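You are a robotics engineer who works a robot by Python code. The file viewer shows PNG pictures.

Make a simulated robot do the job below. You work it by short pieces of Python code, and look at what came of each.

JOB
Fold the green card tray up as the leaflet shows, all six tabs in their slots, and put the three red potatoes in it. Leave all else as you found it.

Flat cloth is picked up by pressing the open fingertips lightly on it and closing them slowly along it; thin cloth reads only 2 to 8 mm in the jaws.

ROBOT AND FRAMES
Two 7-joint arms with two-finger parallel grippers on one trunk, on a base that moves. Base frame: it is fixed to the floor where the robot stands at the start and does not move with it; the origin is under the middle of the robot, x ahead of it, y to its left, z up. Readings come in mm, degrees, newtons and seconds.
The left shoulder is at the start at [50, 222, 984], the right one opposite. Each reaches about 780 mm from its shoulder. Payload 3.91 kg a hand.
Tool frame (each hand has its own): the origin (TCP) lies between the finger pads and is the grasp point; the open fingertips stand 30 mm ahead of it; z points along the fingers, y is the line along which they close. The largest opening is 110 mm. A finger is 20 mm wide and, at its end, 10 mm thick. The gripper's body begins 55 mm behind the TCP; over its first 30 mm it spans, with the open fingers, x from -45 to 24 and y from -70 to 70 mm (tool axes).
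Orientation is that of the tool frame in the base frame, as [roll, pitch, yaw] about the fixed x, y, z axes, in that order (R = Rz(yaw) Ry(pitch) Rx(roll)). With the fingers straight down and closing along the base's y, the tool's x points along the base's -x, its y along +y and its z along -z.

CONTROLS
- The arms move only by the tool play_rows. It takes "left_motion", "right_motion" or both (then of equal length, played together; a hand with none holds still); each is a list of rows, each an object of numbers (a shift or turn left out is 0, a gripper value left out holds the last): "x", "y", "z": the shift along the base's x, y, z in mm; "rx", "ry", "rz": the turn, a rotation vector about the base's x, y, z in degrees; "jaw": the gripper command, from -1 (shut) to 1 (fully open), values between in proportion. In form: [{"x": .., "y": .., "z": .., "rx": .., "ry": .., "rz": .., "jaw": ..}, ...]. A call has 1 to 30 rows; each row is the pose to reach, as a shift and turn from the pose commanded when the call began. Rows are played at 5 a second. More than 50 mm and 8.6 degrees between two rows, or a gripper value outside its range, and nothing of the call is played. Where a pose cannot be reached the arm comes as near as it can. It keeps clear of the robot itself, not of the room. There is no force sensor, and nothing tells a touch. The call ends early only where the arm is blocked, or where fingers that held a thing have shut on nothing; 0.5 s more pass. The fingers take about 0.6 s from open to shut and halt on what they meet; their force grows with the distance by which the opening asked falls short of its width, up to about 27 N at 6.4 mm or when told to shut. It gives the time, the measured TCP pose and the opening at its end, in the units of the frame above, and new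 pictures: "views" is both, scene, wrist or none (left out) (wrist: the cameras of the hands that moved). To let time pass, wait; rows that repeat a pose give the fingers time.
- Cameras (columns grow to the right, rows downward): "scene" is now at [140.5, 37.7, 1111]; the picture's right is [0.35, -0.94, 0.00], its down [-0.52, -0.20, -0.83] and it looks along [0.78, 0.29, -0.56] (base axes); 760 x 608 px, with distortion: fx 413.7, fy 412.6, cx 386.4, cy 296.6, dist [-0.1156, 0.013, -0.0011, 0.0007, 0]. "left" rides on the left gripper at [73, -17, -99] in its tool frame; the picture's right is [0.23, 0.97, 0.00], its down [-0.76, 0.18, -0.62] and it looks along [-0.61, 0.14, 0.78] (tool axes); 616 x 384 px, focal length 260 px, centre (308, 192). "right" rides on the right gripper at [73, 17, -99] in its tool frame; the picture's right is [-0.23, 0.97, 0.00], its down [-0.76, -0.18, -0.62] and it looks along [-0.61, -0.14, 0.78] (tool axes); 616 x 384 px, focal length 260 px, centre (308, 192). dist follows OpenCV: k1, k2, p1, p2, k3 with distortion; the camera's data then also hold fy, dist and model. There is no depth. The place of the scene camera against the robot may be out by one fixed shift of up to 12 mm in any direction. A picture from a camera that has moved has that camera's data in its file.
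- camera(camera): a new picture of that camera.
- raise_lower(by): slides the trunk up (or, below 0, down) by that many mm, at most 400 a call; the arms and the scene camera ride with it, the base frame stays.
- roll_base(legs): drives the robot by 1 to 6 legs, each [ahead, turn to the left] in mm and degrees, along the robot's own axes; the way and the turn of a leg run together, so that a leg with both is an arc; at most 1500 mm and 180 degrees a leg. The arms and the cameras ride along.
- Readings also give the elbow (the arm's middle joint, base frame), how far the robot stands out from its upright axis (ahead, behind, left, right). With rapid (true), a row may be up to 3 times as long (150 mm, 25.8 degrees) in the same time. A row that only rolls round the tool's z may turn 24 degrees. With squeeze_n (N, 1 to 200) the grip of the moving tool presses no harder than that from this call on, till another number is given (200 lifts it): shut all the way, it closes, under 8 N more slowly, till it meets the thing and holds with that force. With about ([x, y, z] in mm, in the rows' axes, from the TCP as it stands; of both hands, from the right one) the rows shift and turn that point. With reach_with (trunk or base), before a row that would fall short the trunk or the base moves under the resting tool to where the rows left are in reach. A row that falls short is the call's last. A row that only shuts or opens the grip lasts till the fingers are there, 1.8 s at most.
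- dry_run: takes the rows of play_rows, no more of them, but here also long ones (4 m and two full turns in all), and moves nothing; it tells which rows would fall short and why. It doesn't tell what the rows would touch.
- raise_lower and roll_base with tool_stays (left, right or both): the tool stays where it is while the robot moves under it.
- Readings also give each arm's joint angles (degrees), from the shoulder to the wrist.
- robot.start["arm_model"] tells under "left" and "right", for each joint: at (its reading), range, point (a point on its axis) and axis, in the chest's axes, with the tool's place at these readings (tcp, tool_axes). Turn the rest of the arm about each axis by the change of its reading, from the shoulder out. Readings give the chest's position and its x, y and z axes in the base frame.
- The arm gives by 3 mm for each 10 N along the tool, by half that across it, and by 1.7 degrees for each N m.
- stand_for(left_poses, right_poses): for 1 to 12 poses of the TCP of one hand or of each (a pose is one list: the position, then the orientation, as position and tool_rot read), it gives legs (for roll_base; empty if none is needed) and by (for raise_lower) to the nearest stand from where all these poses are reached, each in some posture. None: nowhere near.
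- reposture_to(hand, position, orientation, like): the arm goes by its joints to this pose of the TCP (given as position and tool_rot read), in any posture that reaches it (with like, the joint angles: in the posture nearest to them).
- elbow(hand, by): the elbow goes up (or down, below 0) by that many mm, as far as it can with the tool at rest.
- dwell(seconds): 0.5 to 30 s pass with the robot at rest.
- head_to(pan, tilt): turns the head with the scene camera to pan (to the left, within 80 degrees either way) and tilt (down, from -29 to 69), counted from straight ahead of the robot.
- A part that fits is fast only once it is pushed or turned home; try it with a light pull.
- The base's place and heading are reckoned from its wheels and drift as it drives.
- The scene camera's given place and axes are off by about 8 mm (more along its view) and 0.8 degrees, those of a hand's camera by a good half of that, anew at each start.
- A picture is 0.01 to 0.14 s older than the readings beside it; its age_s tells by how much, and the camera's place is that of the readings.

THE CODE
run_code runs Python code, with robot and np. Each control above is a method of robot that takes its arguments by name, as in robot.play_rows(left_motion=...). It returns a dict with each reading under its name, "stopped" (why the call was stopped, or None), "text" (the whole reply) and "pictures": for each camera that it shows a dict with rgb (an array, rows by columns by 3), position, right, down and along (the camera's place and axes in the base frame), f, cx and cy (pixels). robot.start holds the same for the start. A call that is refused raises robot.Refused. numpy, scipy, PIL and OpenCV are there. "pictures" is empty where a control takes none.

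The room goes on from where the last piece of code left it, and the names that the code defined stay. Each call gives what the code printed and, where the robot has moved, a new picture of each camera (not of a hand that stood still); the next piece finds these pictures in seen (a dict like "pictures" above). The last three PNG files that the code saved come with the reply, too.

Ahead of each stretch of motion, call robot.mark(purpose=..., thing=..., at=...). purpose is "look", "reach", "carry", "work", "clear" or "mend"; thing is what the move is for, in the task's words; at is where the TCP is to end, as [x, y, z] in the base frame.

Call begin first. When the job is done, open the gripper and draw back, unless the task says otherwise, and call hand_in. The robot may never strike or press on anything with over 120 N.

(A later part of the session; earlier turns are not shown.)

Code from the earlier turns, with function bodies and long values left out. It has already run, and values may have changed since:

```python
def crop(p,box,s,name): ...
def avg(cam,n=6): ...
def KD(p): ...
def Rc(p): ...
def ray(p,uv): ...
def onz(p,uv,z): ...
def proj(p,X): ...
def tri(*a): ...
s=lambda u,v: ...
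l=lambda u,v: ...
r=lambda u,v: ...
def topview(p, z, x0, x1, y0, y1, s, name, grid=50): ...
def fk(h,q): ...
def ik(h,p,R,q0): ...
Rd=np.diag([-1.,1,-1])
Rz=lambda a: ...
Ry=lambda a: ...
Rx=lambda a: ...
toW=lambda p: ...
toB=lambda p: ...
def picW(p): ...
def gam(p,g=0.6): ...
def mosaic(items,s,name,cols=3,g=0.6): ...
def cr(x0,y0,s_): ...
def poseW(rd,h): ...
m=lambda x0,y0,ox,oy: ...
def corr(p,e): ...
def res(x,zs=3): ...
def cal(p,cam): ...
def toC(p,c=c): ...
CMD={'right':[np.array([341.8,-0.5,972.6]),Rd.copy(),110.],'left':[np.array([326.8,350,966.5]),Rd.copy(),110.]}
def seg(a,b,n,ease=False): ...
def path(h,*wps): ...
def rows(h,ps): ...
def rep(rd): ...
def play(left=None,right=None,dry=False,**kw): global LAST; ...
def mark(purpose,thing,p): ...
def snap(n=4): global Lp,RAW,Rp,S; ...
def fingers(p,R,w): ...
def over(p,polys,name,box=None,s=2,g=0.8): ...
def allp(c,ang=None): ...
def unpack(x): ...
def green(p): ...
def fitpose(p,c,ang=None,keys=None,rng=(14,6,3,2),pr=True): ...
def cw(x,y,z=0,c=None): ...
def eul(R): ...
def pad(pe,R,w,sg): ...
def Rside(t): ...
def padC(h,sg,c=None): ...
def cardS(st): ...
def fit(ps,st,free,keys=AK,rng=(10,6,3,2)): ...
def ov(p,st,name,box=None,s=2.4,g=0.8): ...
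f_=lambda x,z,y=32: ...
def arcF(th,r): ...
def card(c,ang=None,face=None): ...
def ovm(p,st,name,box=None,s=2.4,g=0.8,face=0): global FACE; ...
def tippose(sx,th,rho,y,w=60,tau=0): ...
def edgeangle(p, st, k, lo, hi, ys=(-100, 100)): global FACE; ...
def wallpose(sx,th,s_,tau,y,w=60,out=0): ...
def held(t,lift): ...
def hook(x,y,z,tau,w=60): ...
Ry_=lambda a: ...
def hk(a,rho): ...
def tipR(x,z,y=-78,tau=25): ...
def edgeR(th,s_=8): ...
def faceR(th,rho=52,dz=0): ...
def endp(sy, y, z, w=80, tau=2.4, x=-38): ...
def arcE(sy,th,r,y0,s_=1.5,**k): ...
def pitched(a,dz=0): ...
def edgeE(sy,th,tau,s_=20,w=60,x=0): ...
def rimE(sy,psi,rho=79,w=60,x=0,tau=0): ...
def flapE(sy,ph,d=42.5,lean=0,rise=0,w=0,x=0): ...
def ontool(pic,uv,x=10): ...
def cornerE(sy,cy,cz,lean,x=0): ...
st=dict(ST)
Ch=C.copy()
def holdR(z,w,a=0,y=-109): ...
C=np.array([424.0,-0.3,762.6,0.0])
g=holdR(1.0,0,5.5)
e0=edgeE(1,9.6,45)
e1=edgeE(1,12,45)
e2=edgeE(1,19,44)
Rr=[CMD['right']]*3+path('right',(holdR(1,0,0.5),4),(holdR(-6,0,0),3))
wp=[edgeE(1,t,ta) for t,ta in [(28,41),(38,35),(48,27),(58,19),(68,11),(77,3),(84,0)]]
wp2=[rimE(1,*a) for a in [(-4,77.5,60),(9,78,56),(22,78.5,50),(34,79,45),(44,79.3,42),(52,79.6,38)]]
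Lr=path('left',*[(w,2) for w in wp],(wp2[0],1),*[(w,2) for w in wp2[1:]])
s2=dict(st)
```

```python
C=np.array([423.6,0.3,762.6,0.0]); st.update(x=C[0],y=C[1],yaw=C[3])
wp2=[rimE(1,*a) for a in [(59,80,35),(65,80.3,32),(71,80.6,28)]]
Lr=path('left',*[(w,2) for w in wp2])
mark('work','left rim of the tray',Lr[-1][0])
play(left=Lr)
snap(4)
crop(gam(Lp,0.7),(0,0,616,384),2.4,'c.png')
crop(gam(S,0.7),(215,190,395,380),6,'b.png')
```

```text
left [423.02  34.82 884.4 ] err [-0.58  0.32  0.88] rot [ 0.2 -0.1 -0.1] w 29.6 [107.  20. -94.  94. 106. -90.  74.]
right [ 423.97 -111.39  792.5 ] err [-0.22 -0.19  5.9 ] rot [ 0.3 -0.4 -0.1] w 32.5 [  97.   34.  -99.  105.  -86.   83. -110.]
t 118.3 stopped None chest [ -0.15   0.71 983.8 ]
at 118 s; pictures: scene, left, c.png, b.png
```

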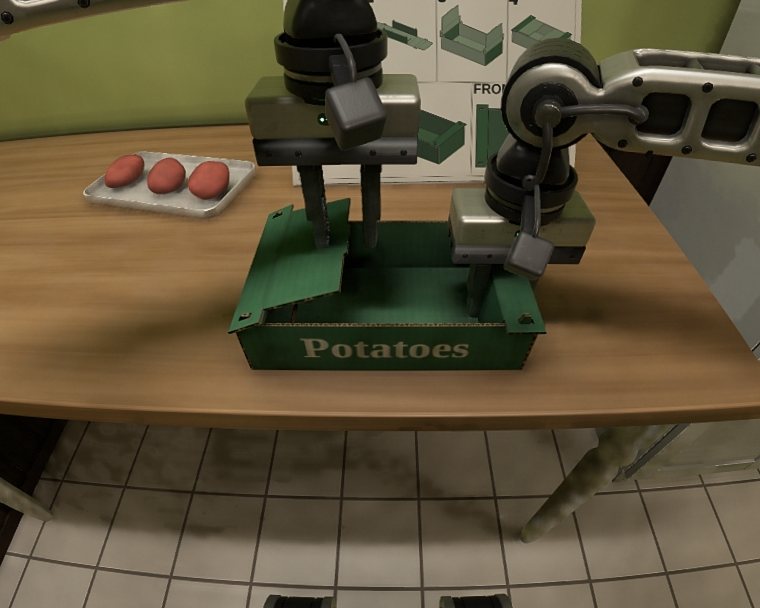

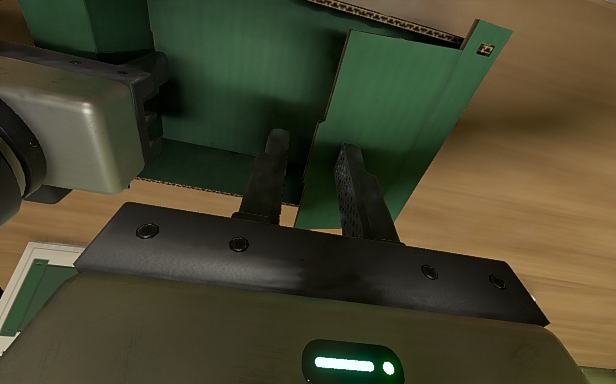

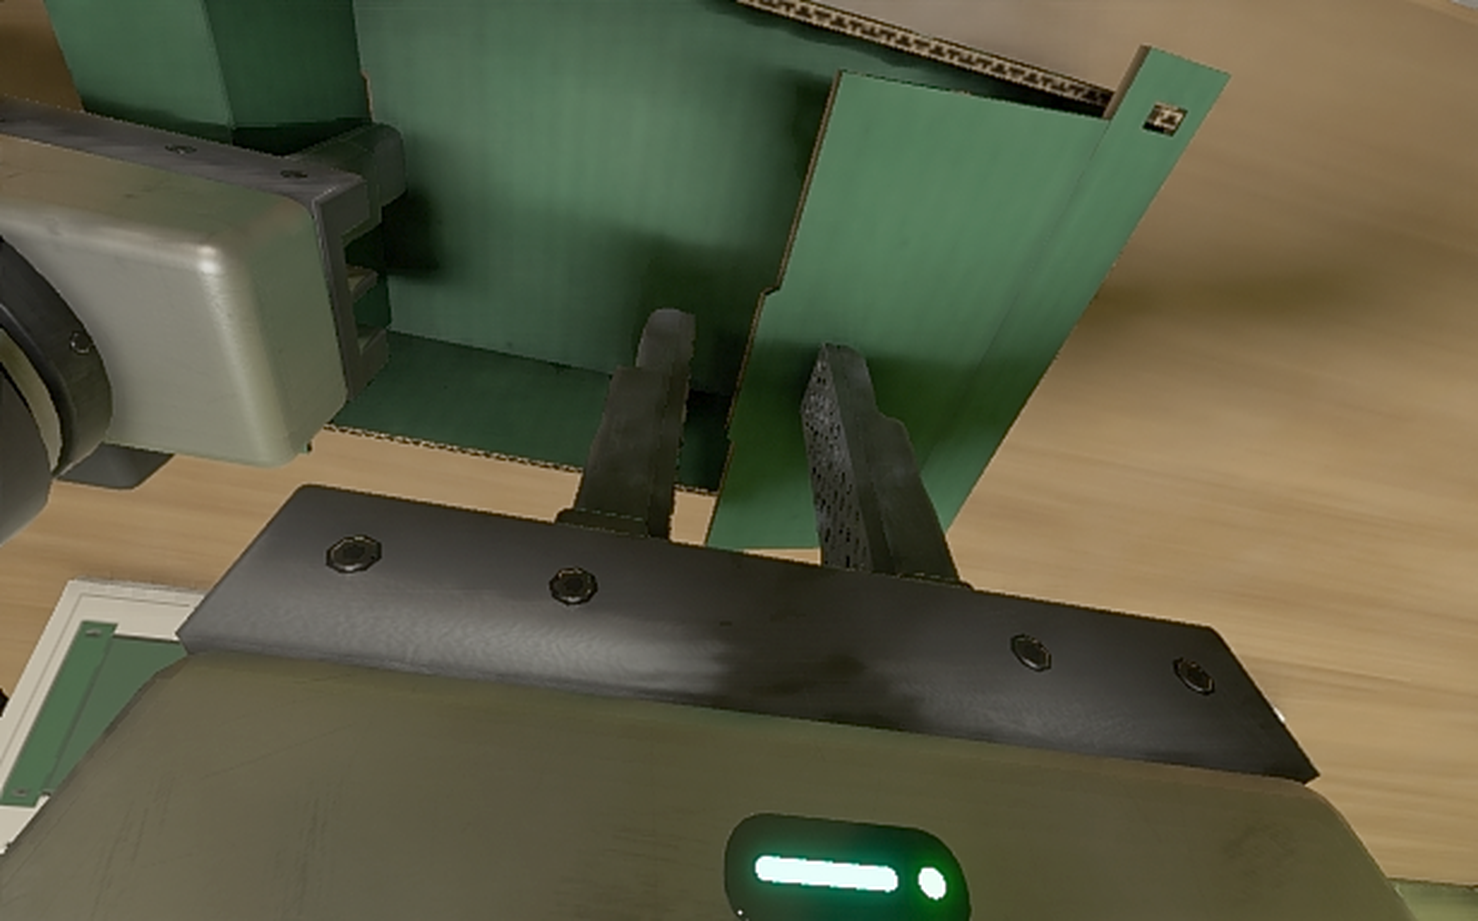

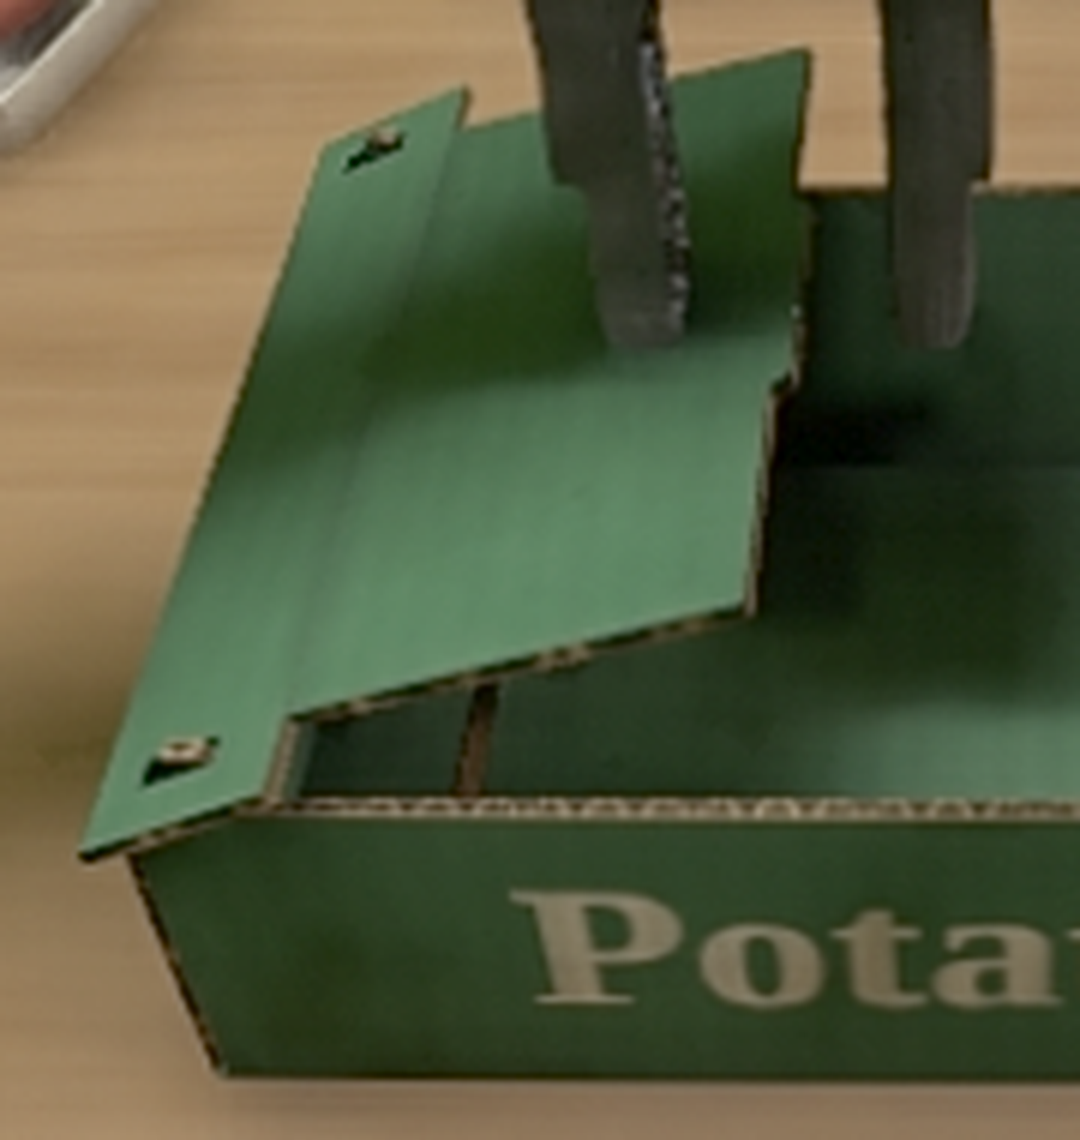

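```python
wp2=[rimE(1,*a) for a in [(77,81,24),(83,81.3,20),(88,81.5,16)]]
wp3=[flapE(1,ph,d,le,0,w) for ph,d,le,w in [(5,42,0,12),(14,39,0.5,0),(24,35,1,0),(34,31,1.5,0),(45,28,1.5,0),(55,26,1.5,0),(63,25,1.5,0)]]
wp4=[cornerE(1,87,41.8,1.5),cornerE(1,92.5,41.8,1.5)]
Lr=path('left',*[(w,2) for w in wp2+wp3+wp4])
play(left=Lr,dry=True)
mark('work','left inner flap of the tray',Lr[-1][0])
play(left=Lr)
snap(4)
print(padC('left',1))
crop(gam(Lp,0.6),(200,0,560,260),4,'c.png')
crop(gam(S,0.6),(215,190,395,380),6,'b.png')
```

```text
every row is in reach
left [422.94  81.32 832.7 ] err [-0.66 -1.4  -1.45] rot [-0.4 -0.2 -0.3] w 0.2 [103.  28. -99. 102. 100. -86.  72.]
right [ 424.53 -109.68  792.5 ] err [0.34 1.52 5.9 ] rot [ 0.6 -0.3  0.1] w 32.5 [  97.   34.  -99.  105.  -86.   83. -110.]
t 123.5 stopped None chest [ -0.24   0.74 983.9 ]
[-0.56 81.69 40.11]
at 124 s; pictures: scene, left, c.png, b.png
```

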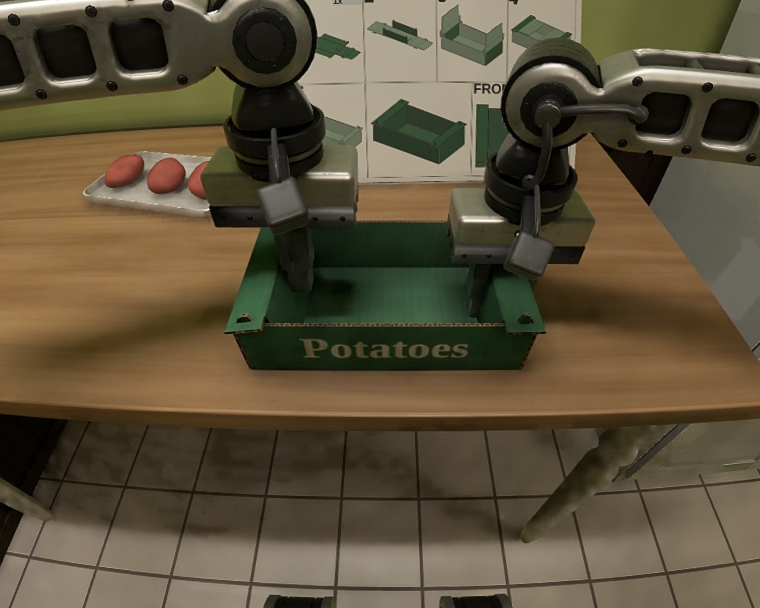

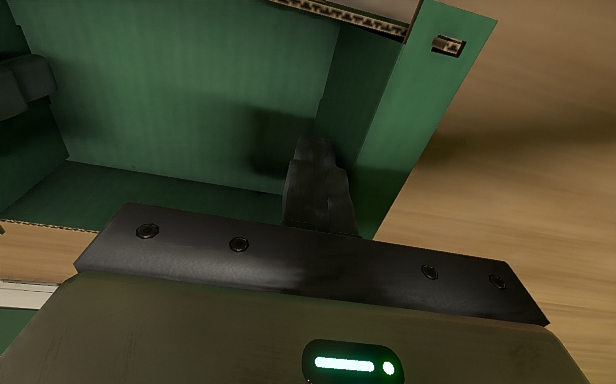

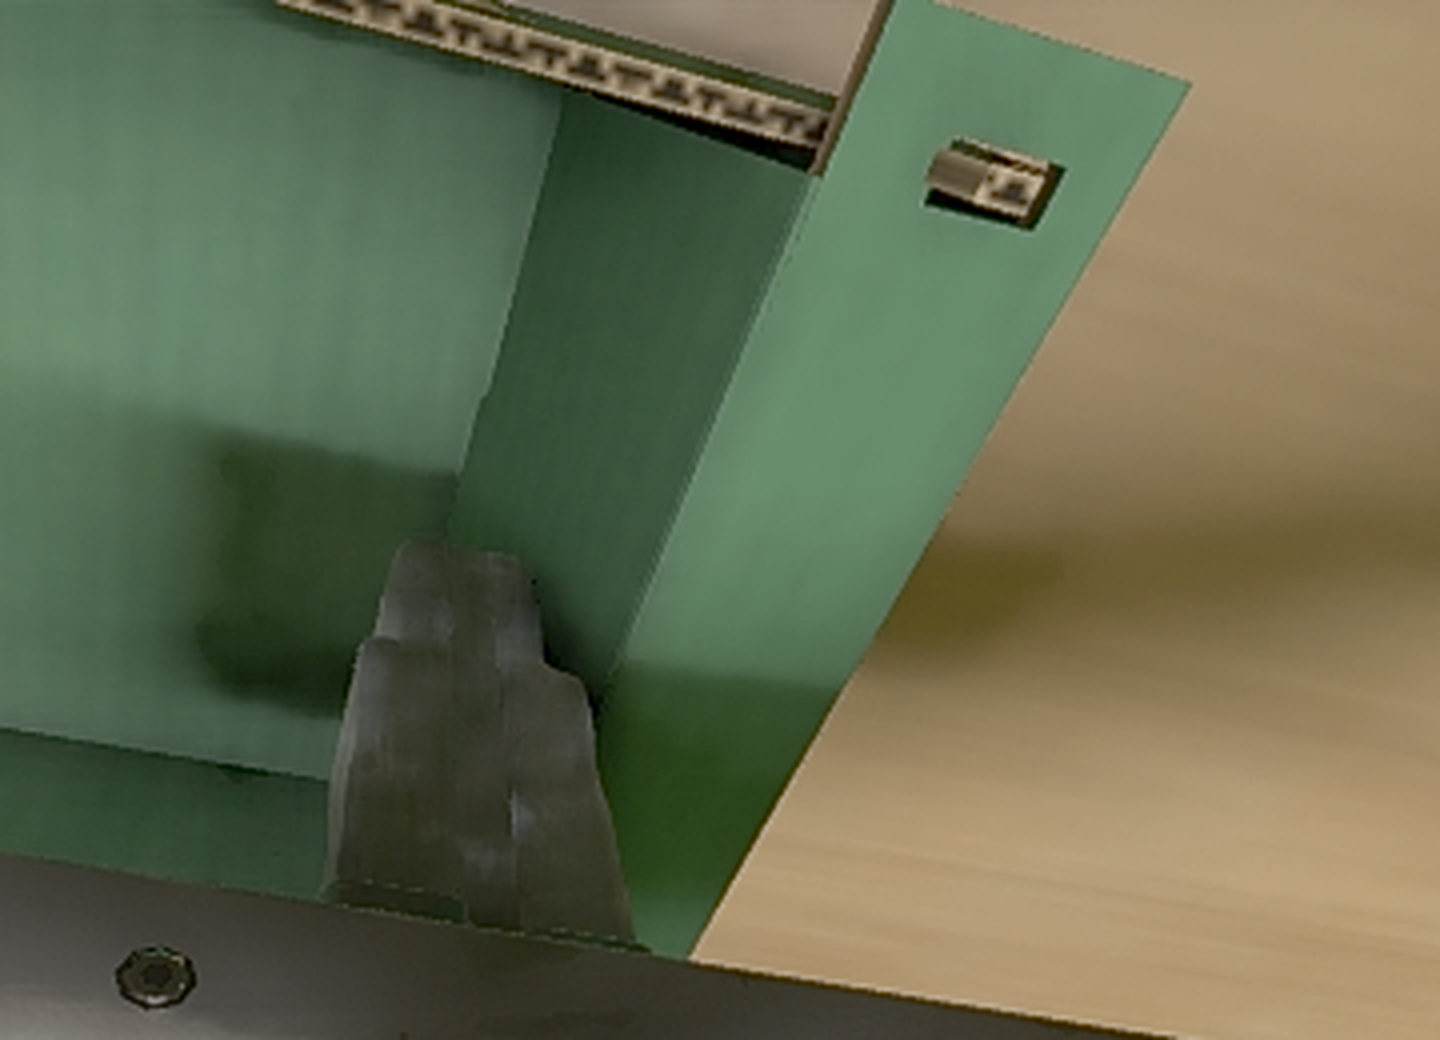

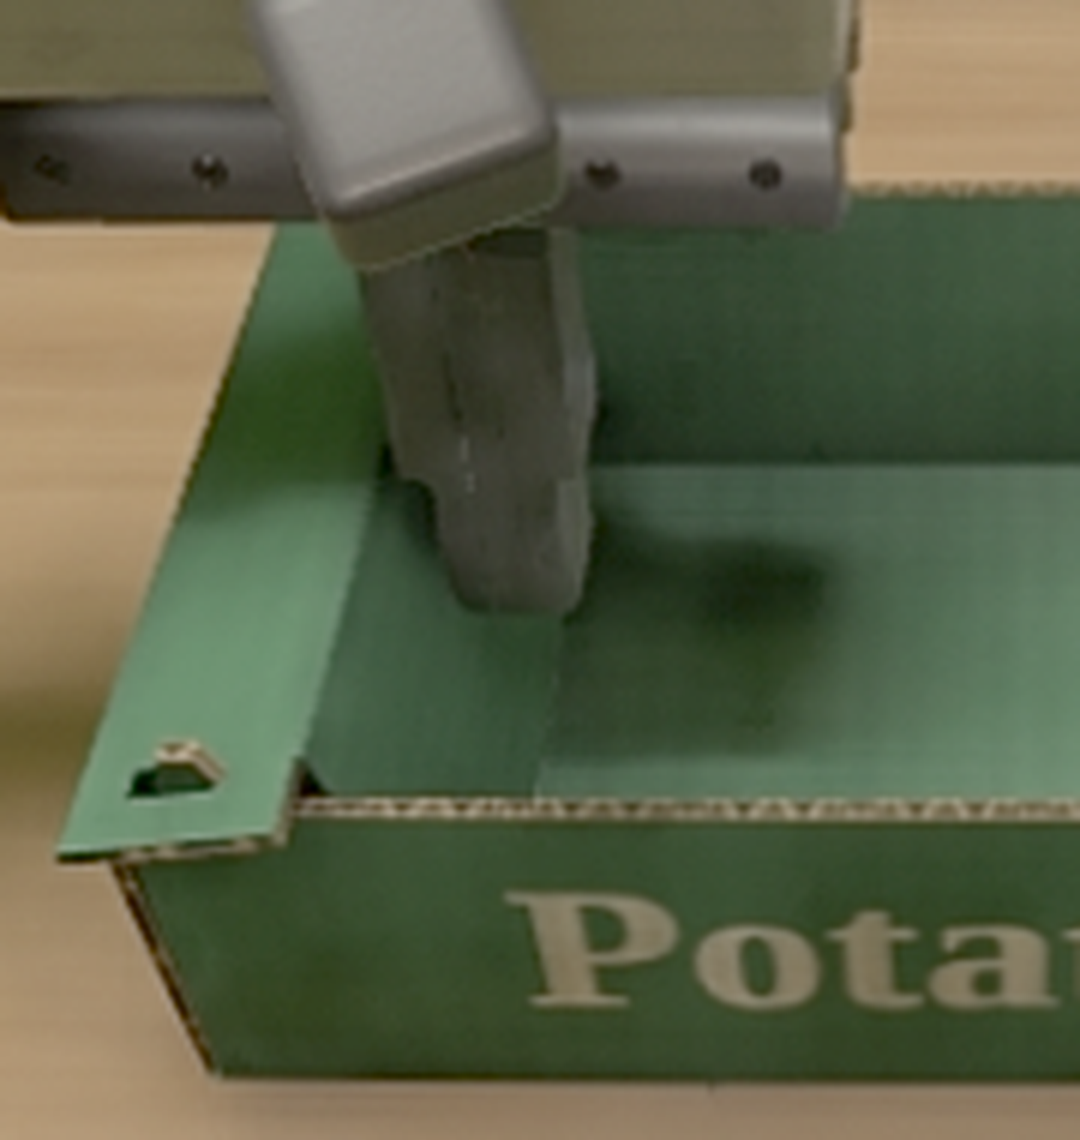

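```python
fS=cr(215,190,6); fL=cr(200,0,4)
def T(*a): return toC(tri(*a)[0] if isinstance(tri(*a),tuple) else tri(*a),C).round(1)
print('tab corner',T((S,fS(550,735)),(Lp,fL(482,402))))
print('ear notch',T((S,fS(298,758)),(Lp,fL(812,170))))
print('ear outer',T((S,fS(57,853)),(Lp,fL(1191,83))))
print('shoulder',T((S,fS(400,478)),(Lp,fL(586,684))))
print('tip',T((S,fS(458,602)),(Lp,fL(522,558))))
print('tab on z=2',toC(onz(Lp,fL(470,450),764.6),C),toC(onz(S,fS(556,680),764.6),C))
s2=dict(st); s2.update(y=1.5,L1=88,L2=84,L3=82)
ovm(Lp,s2,'a.png',(200,0,560,260),4,face=0)
ovm(S,s2,'b.png',(215,190,395,380),6,face=0)
```

```text
tab corner [-30.4  76.2  32.6]
ear notch [-68.9  96.5  71. ]
ear outer [-81.6 127.4  66.2]
shoulder [-14.4  93.   71.7]
tip [-17.8  86.9  49.3]
tab on z=2 [-12.29  82.49   2.  ] [10.17 82.86  2.  ]
at 124 s; pictures: a.png, b.png
```

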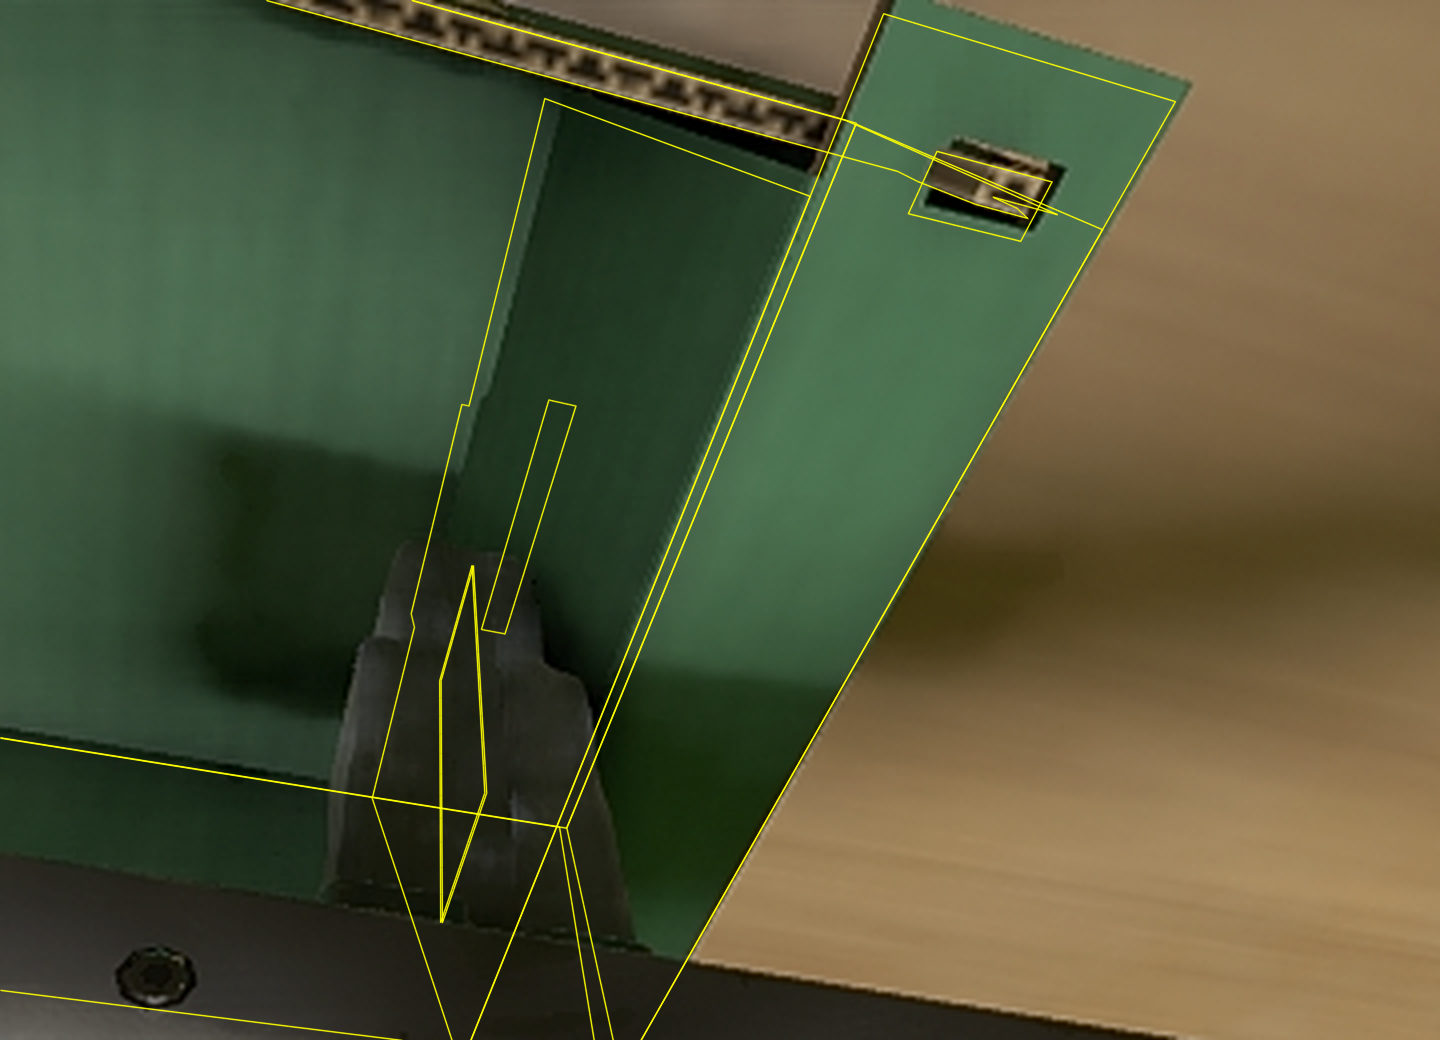

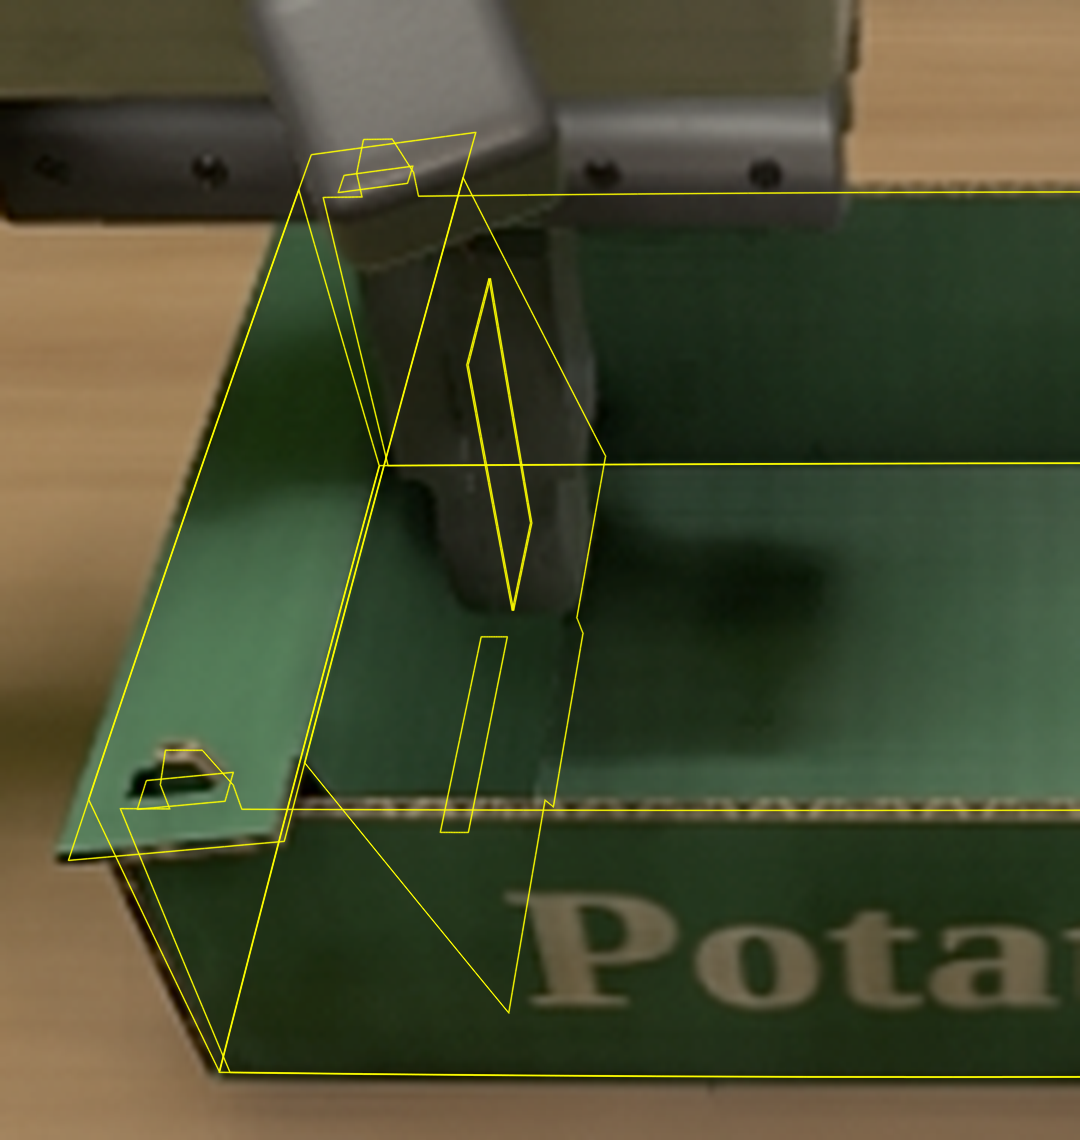

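```python
Lr=path('left',(cornerE(1,93.3,44,1.5),2),(cornerE(1,96.8,44,1.5),3))
mark('work','left inner flap of the tray',Lr[-1][0])
play(left=Lr)
snap(4)
print(padC('left',1))
crop(gam(Lp,0.6),(200,0,560,260),4,'c.png')
crop(gam(S,0.6),(215,190,395,380),6,'b.png')
```

```text
left [422.74  84.62 834.1 ] err [-0.86 -2.4  -2.25] rot [-0.4 -0.1 -0.3] w 0.2 [ 104.   29. -100.  102.  101.  -86.   71.]
right [ 424.96 -109.42  792.5 ] err [0.77 1.78 5.9 ] rot [ 0.7 -0.3  0. ] w 32.5 [  97.   34.  -99.  105.  -86.   83. -110.]
t 124.9 stopped None chest [ -0.28   0.65 985.3 ]
[-0.81 85.   41.51]
at 125 s; pictures: scene, left, c.png, b.png
```

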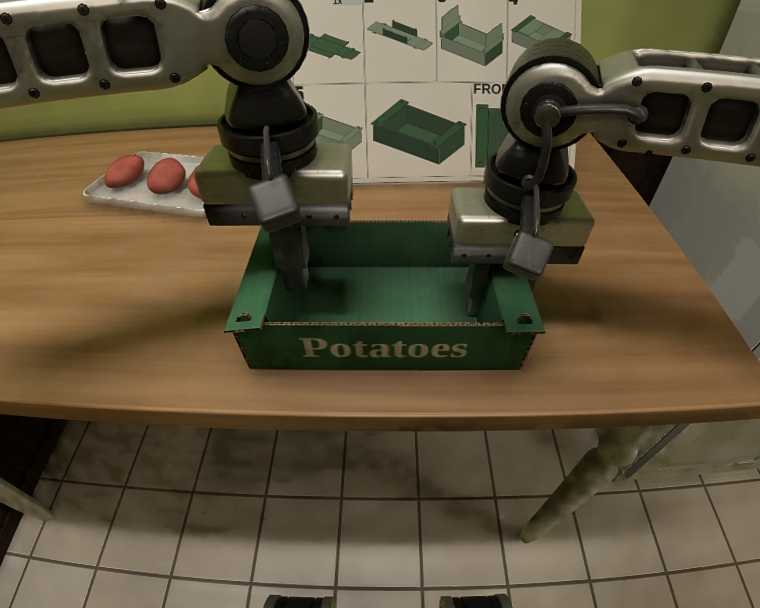

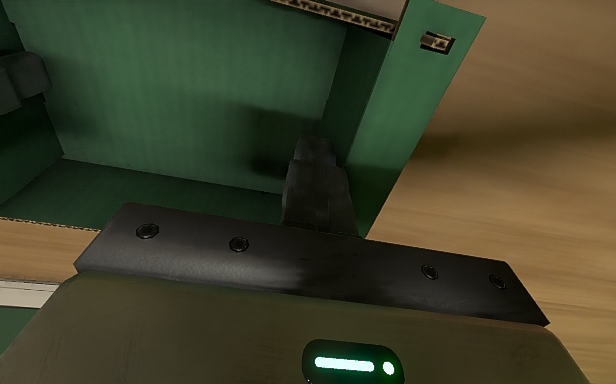

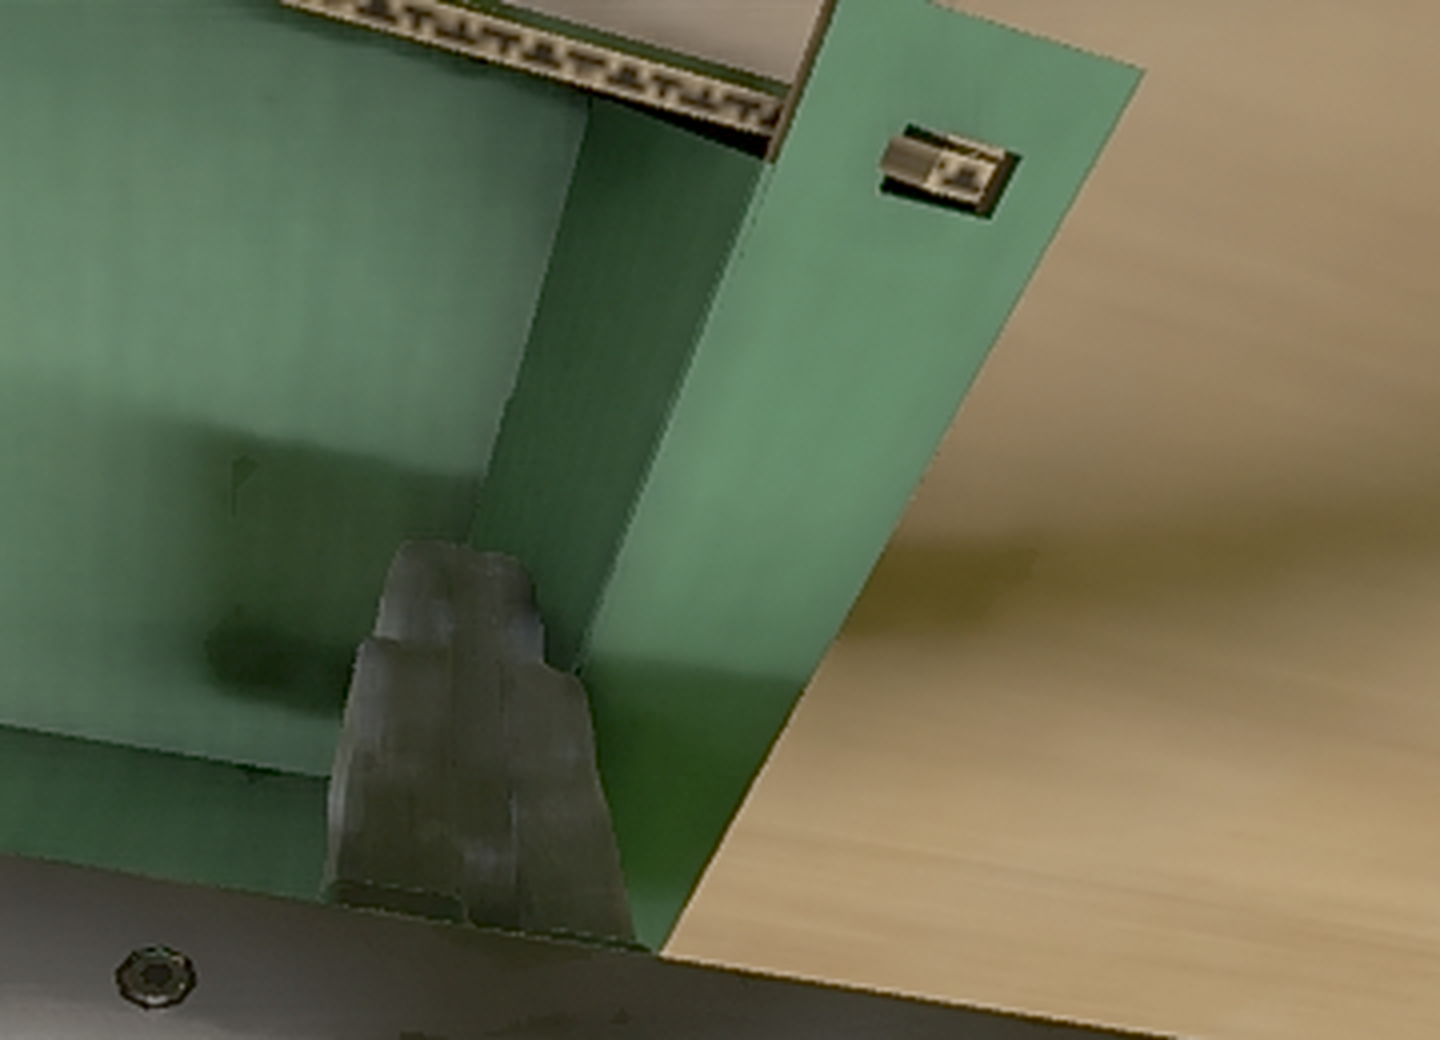

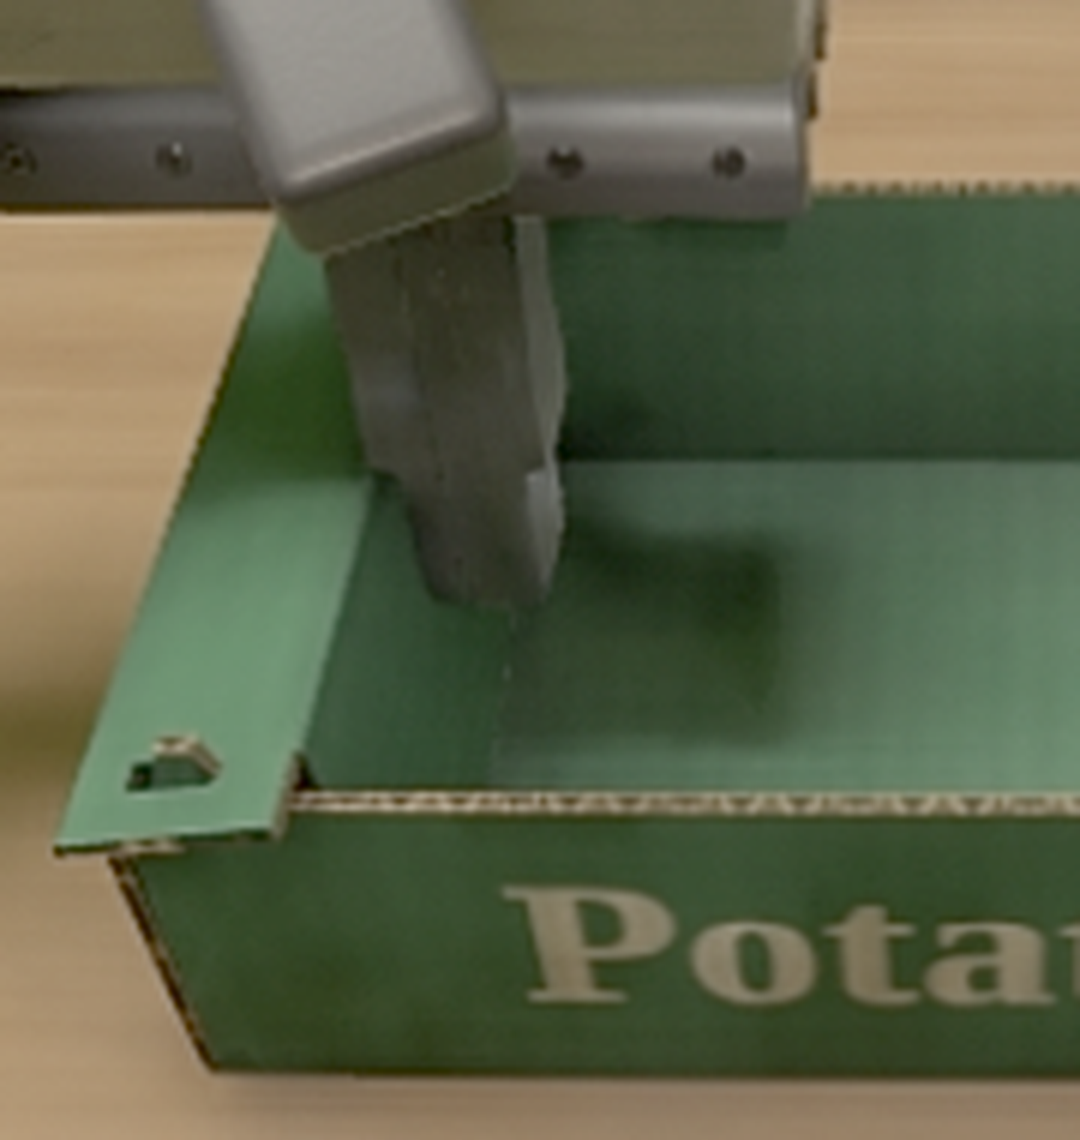

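```python
Lr=path('left',(cornerE(1,98.7,43.5,1.5),2))
mark('work','left inner flap of the tray',Lr[-1][0])
play(left=Lr)
snap(4)
print(padC('left',1))
crop(gam(Lp,0.6),(200,0,560,260),4,'c.png')
crop(gam(S,0.6),(215,190,395,380),6,'b.png')
```

```text
left [421.81  89.08 834.4 ] err [-1.79  0.16 -1.45] rot [-0.4 -0.1 -0.3] w 0.2 [ 104.   29. -100.  102.  101.  -86.   71.]
right [ 425.82 -109.44  792.4 ] err [1.63 1.76 5.8 ] rot [ 0.5 -0.4  0.1] w 32.5 [  97.   34.  -99.  105.  -86.   83. -110.]
t 125.6 stopped None chest [ -0.3    0.87 985.3 ]
[-1.73 89.45 41.81]
at 126 s; pictures: scene, c.png, b.png
```

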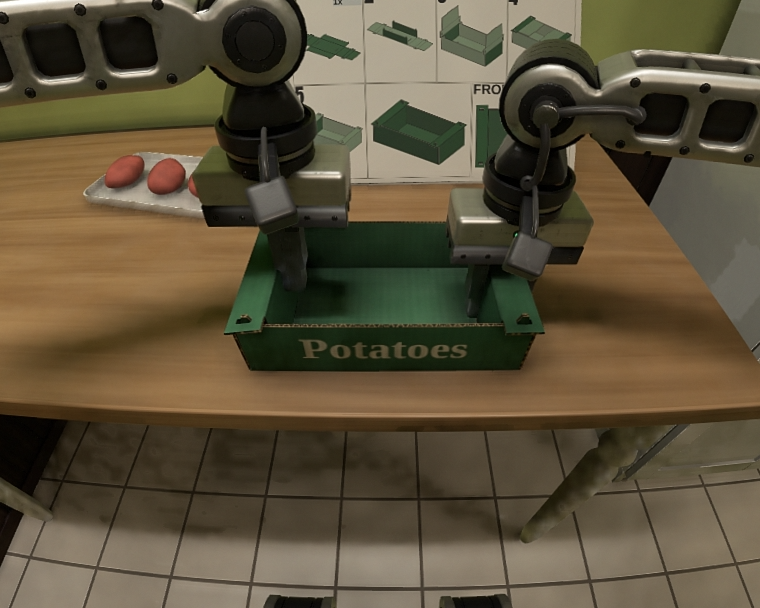

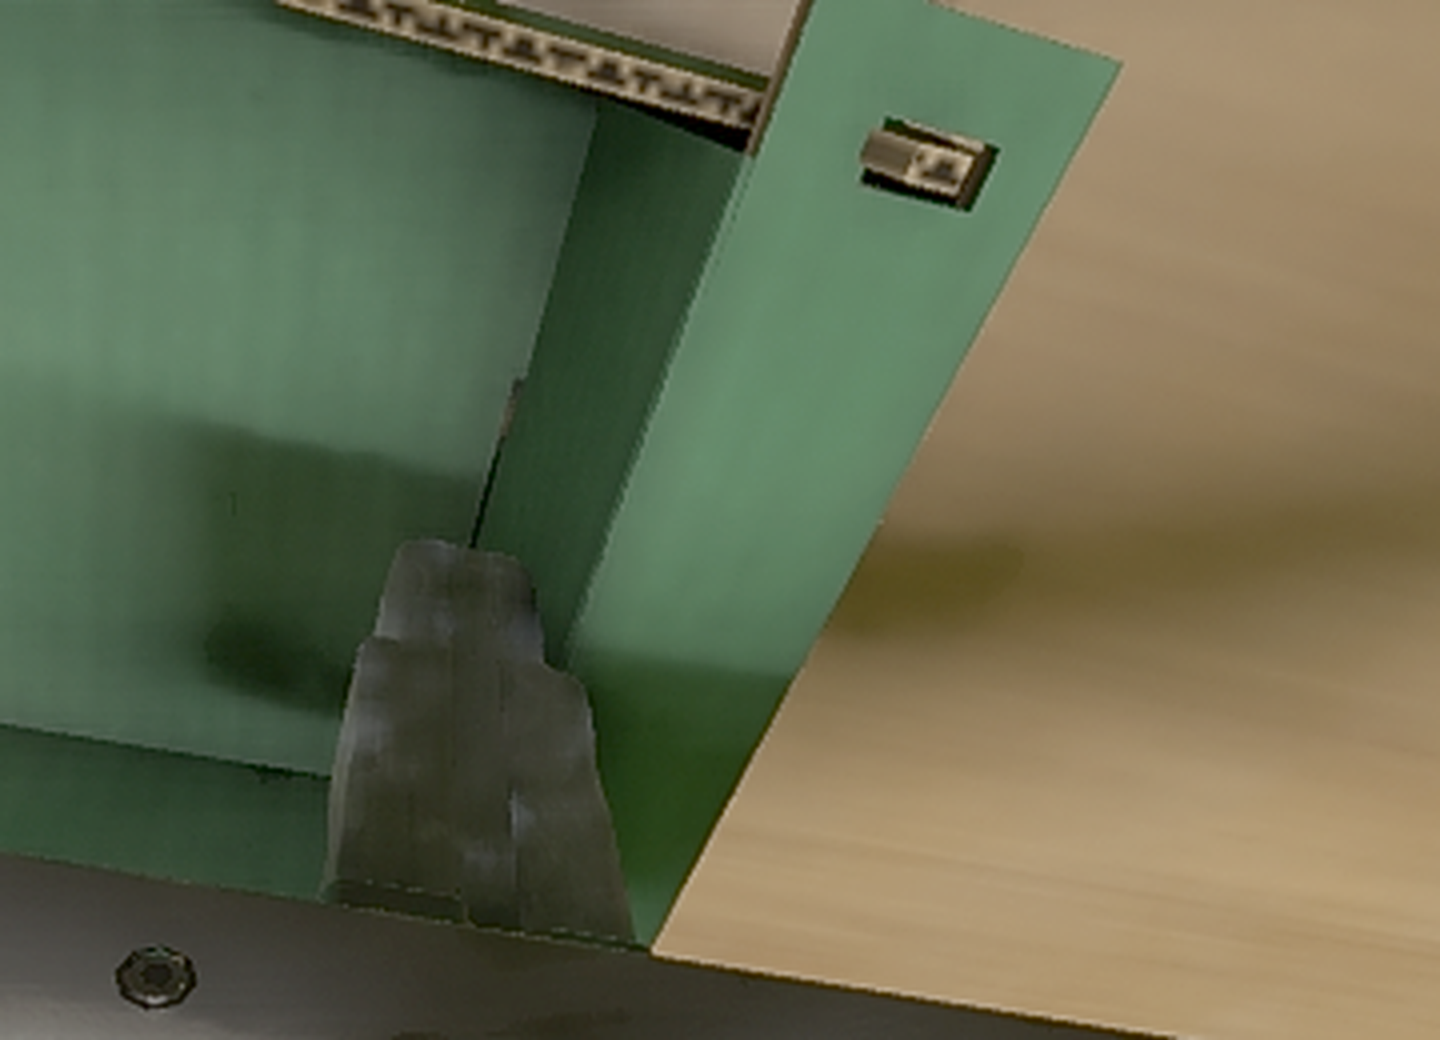

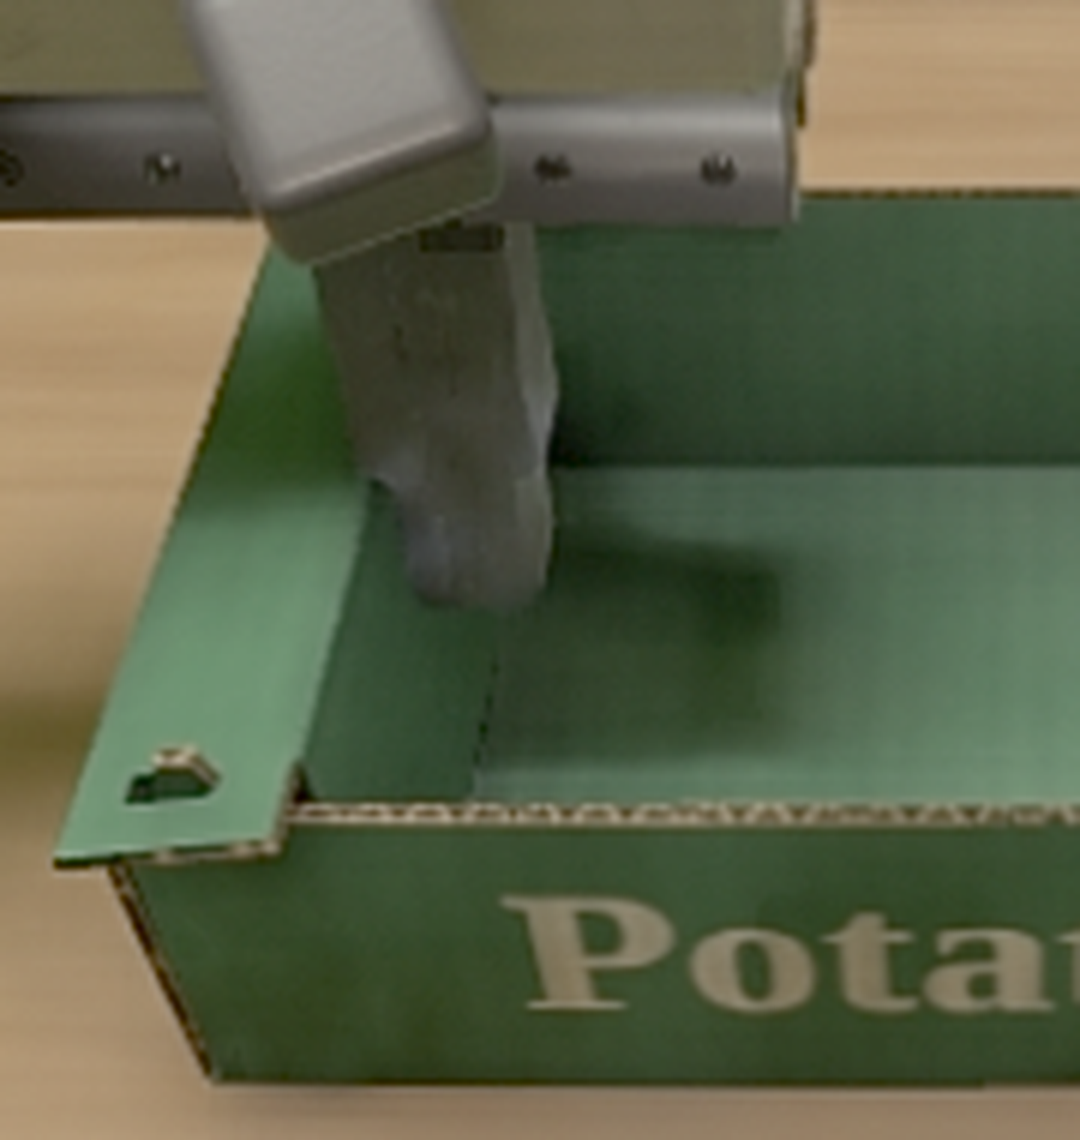

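```python
Lr=path('left',(cornerE(1,98.6,38,1.5),2),(cornerE(1,98.3,32,1.5),4))
mark('work','left flap tab of the tray',Lr[-1][0])
play(left=Lr)
snap(4)
print(padC('left',1))
crop(gam(Lp,0.6),(200,0,560,260),4,'c.png')
crop(gam(S,0.6),(215,190,395,380),6,'b.png')
```

```text
left [422.14  86.9  830.  ] err [-1.46 -1.61  5.65] rot [-0.1 -0.3 -0.3] w 0.2 [ 103.   29. -100.  102.  100.  -86.   71.]
right [ 425.82 -109.44  792.4 ] err [1.63 1.76 5.8 ] rot [ 0.4 -0.4  0.1] w 32.5 [  97.   34.  -99.  104.  -86.   83. -110.]
t 127.0 stopped None chest [ -1.24  -0.15 984.7 ]
[-1.3  87.44 37.41]
at 127 s; pictures: scene, left, c.png, b.png
```

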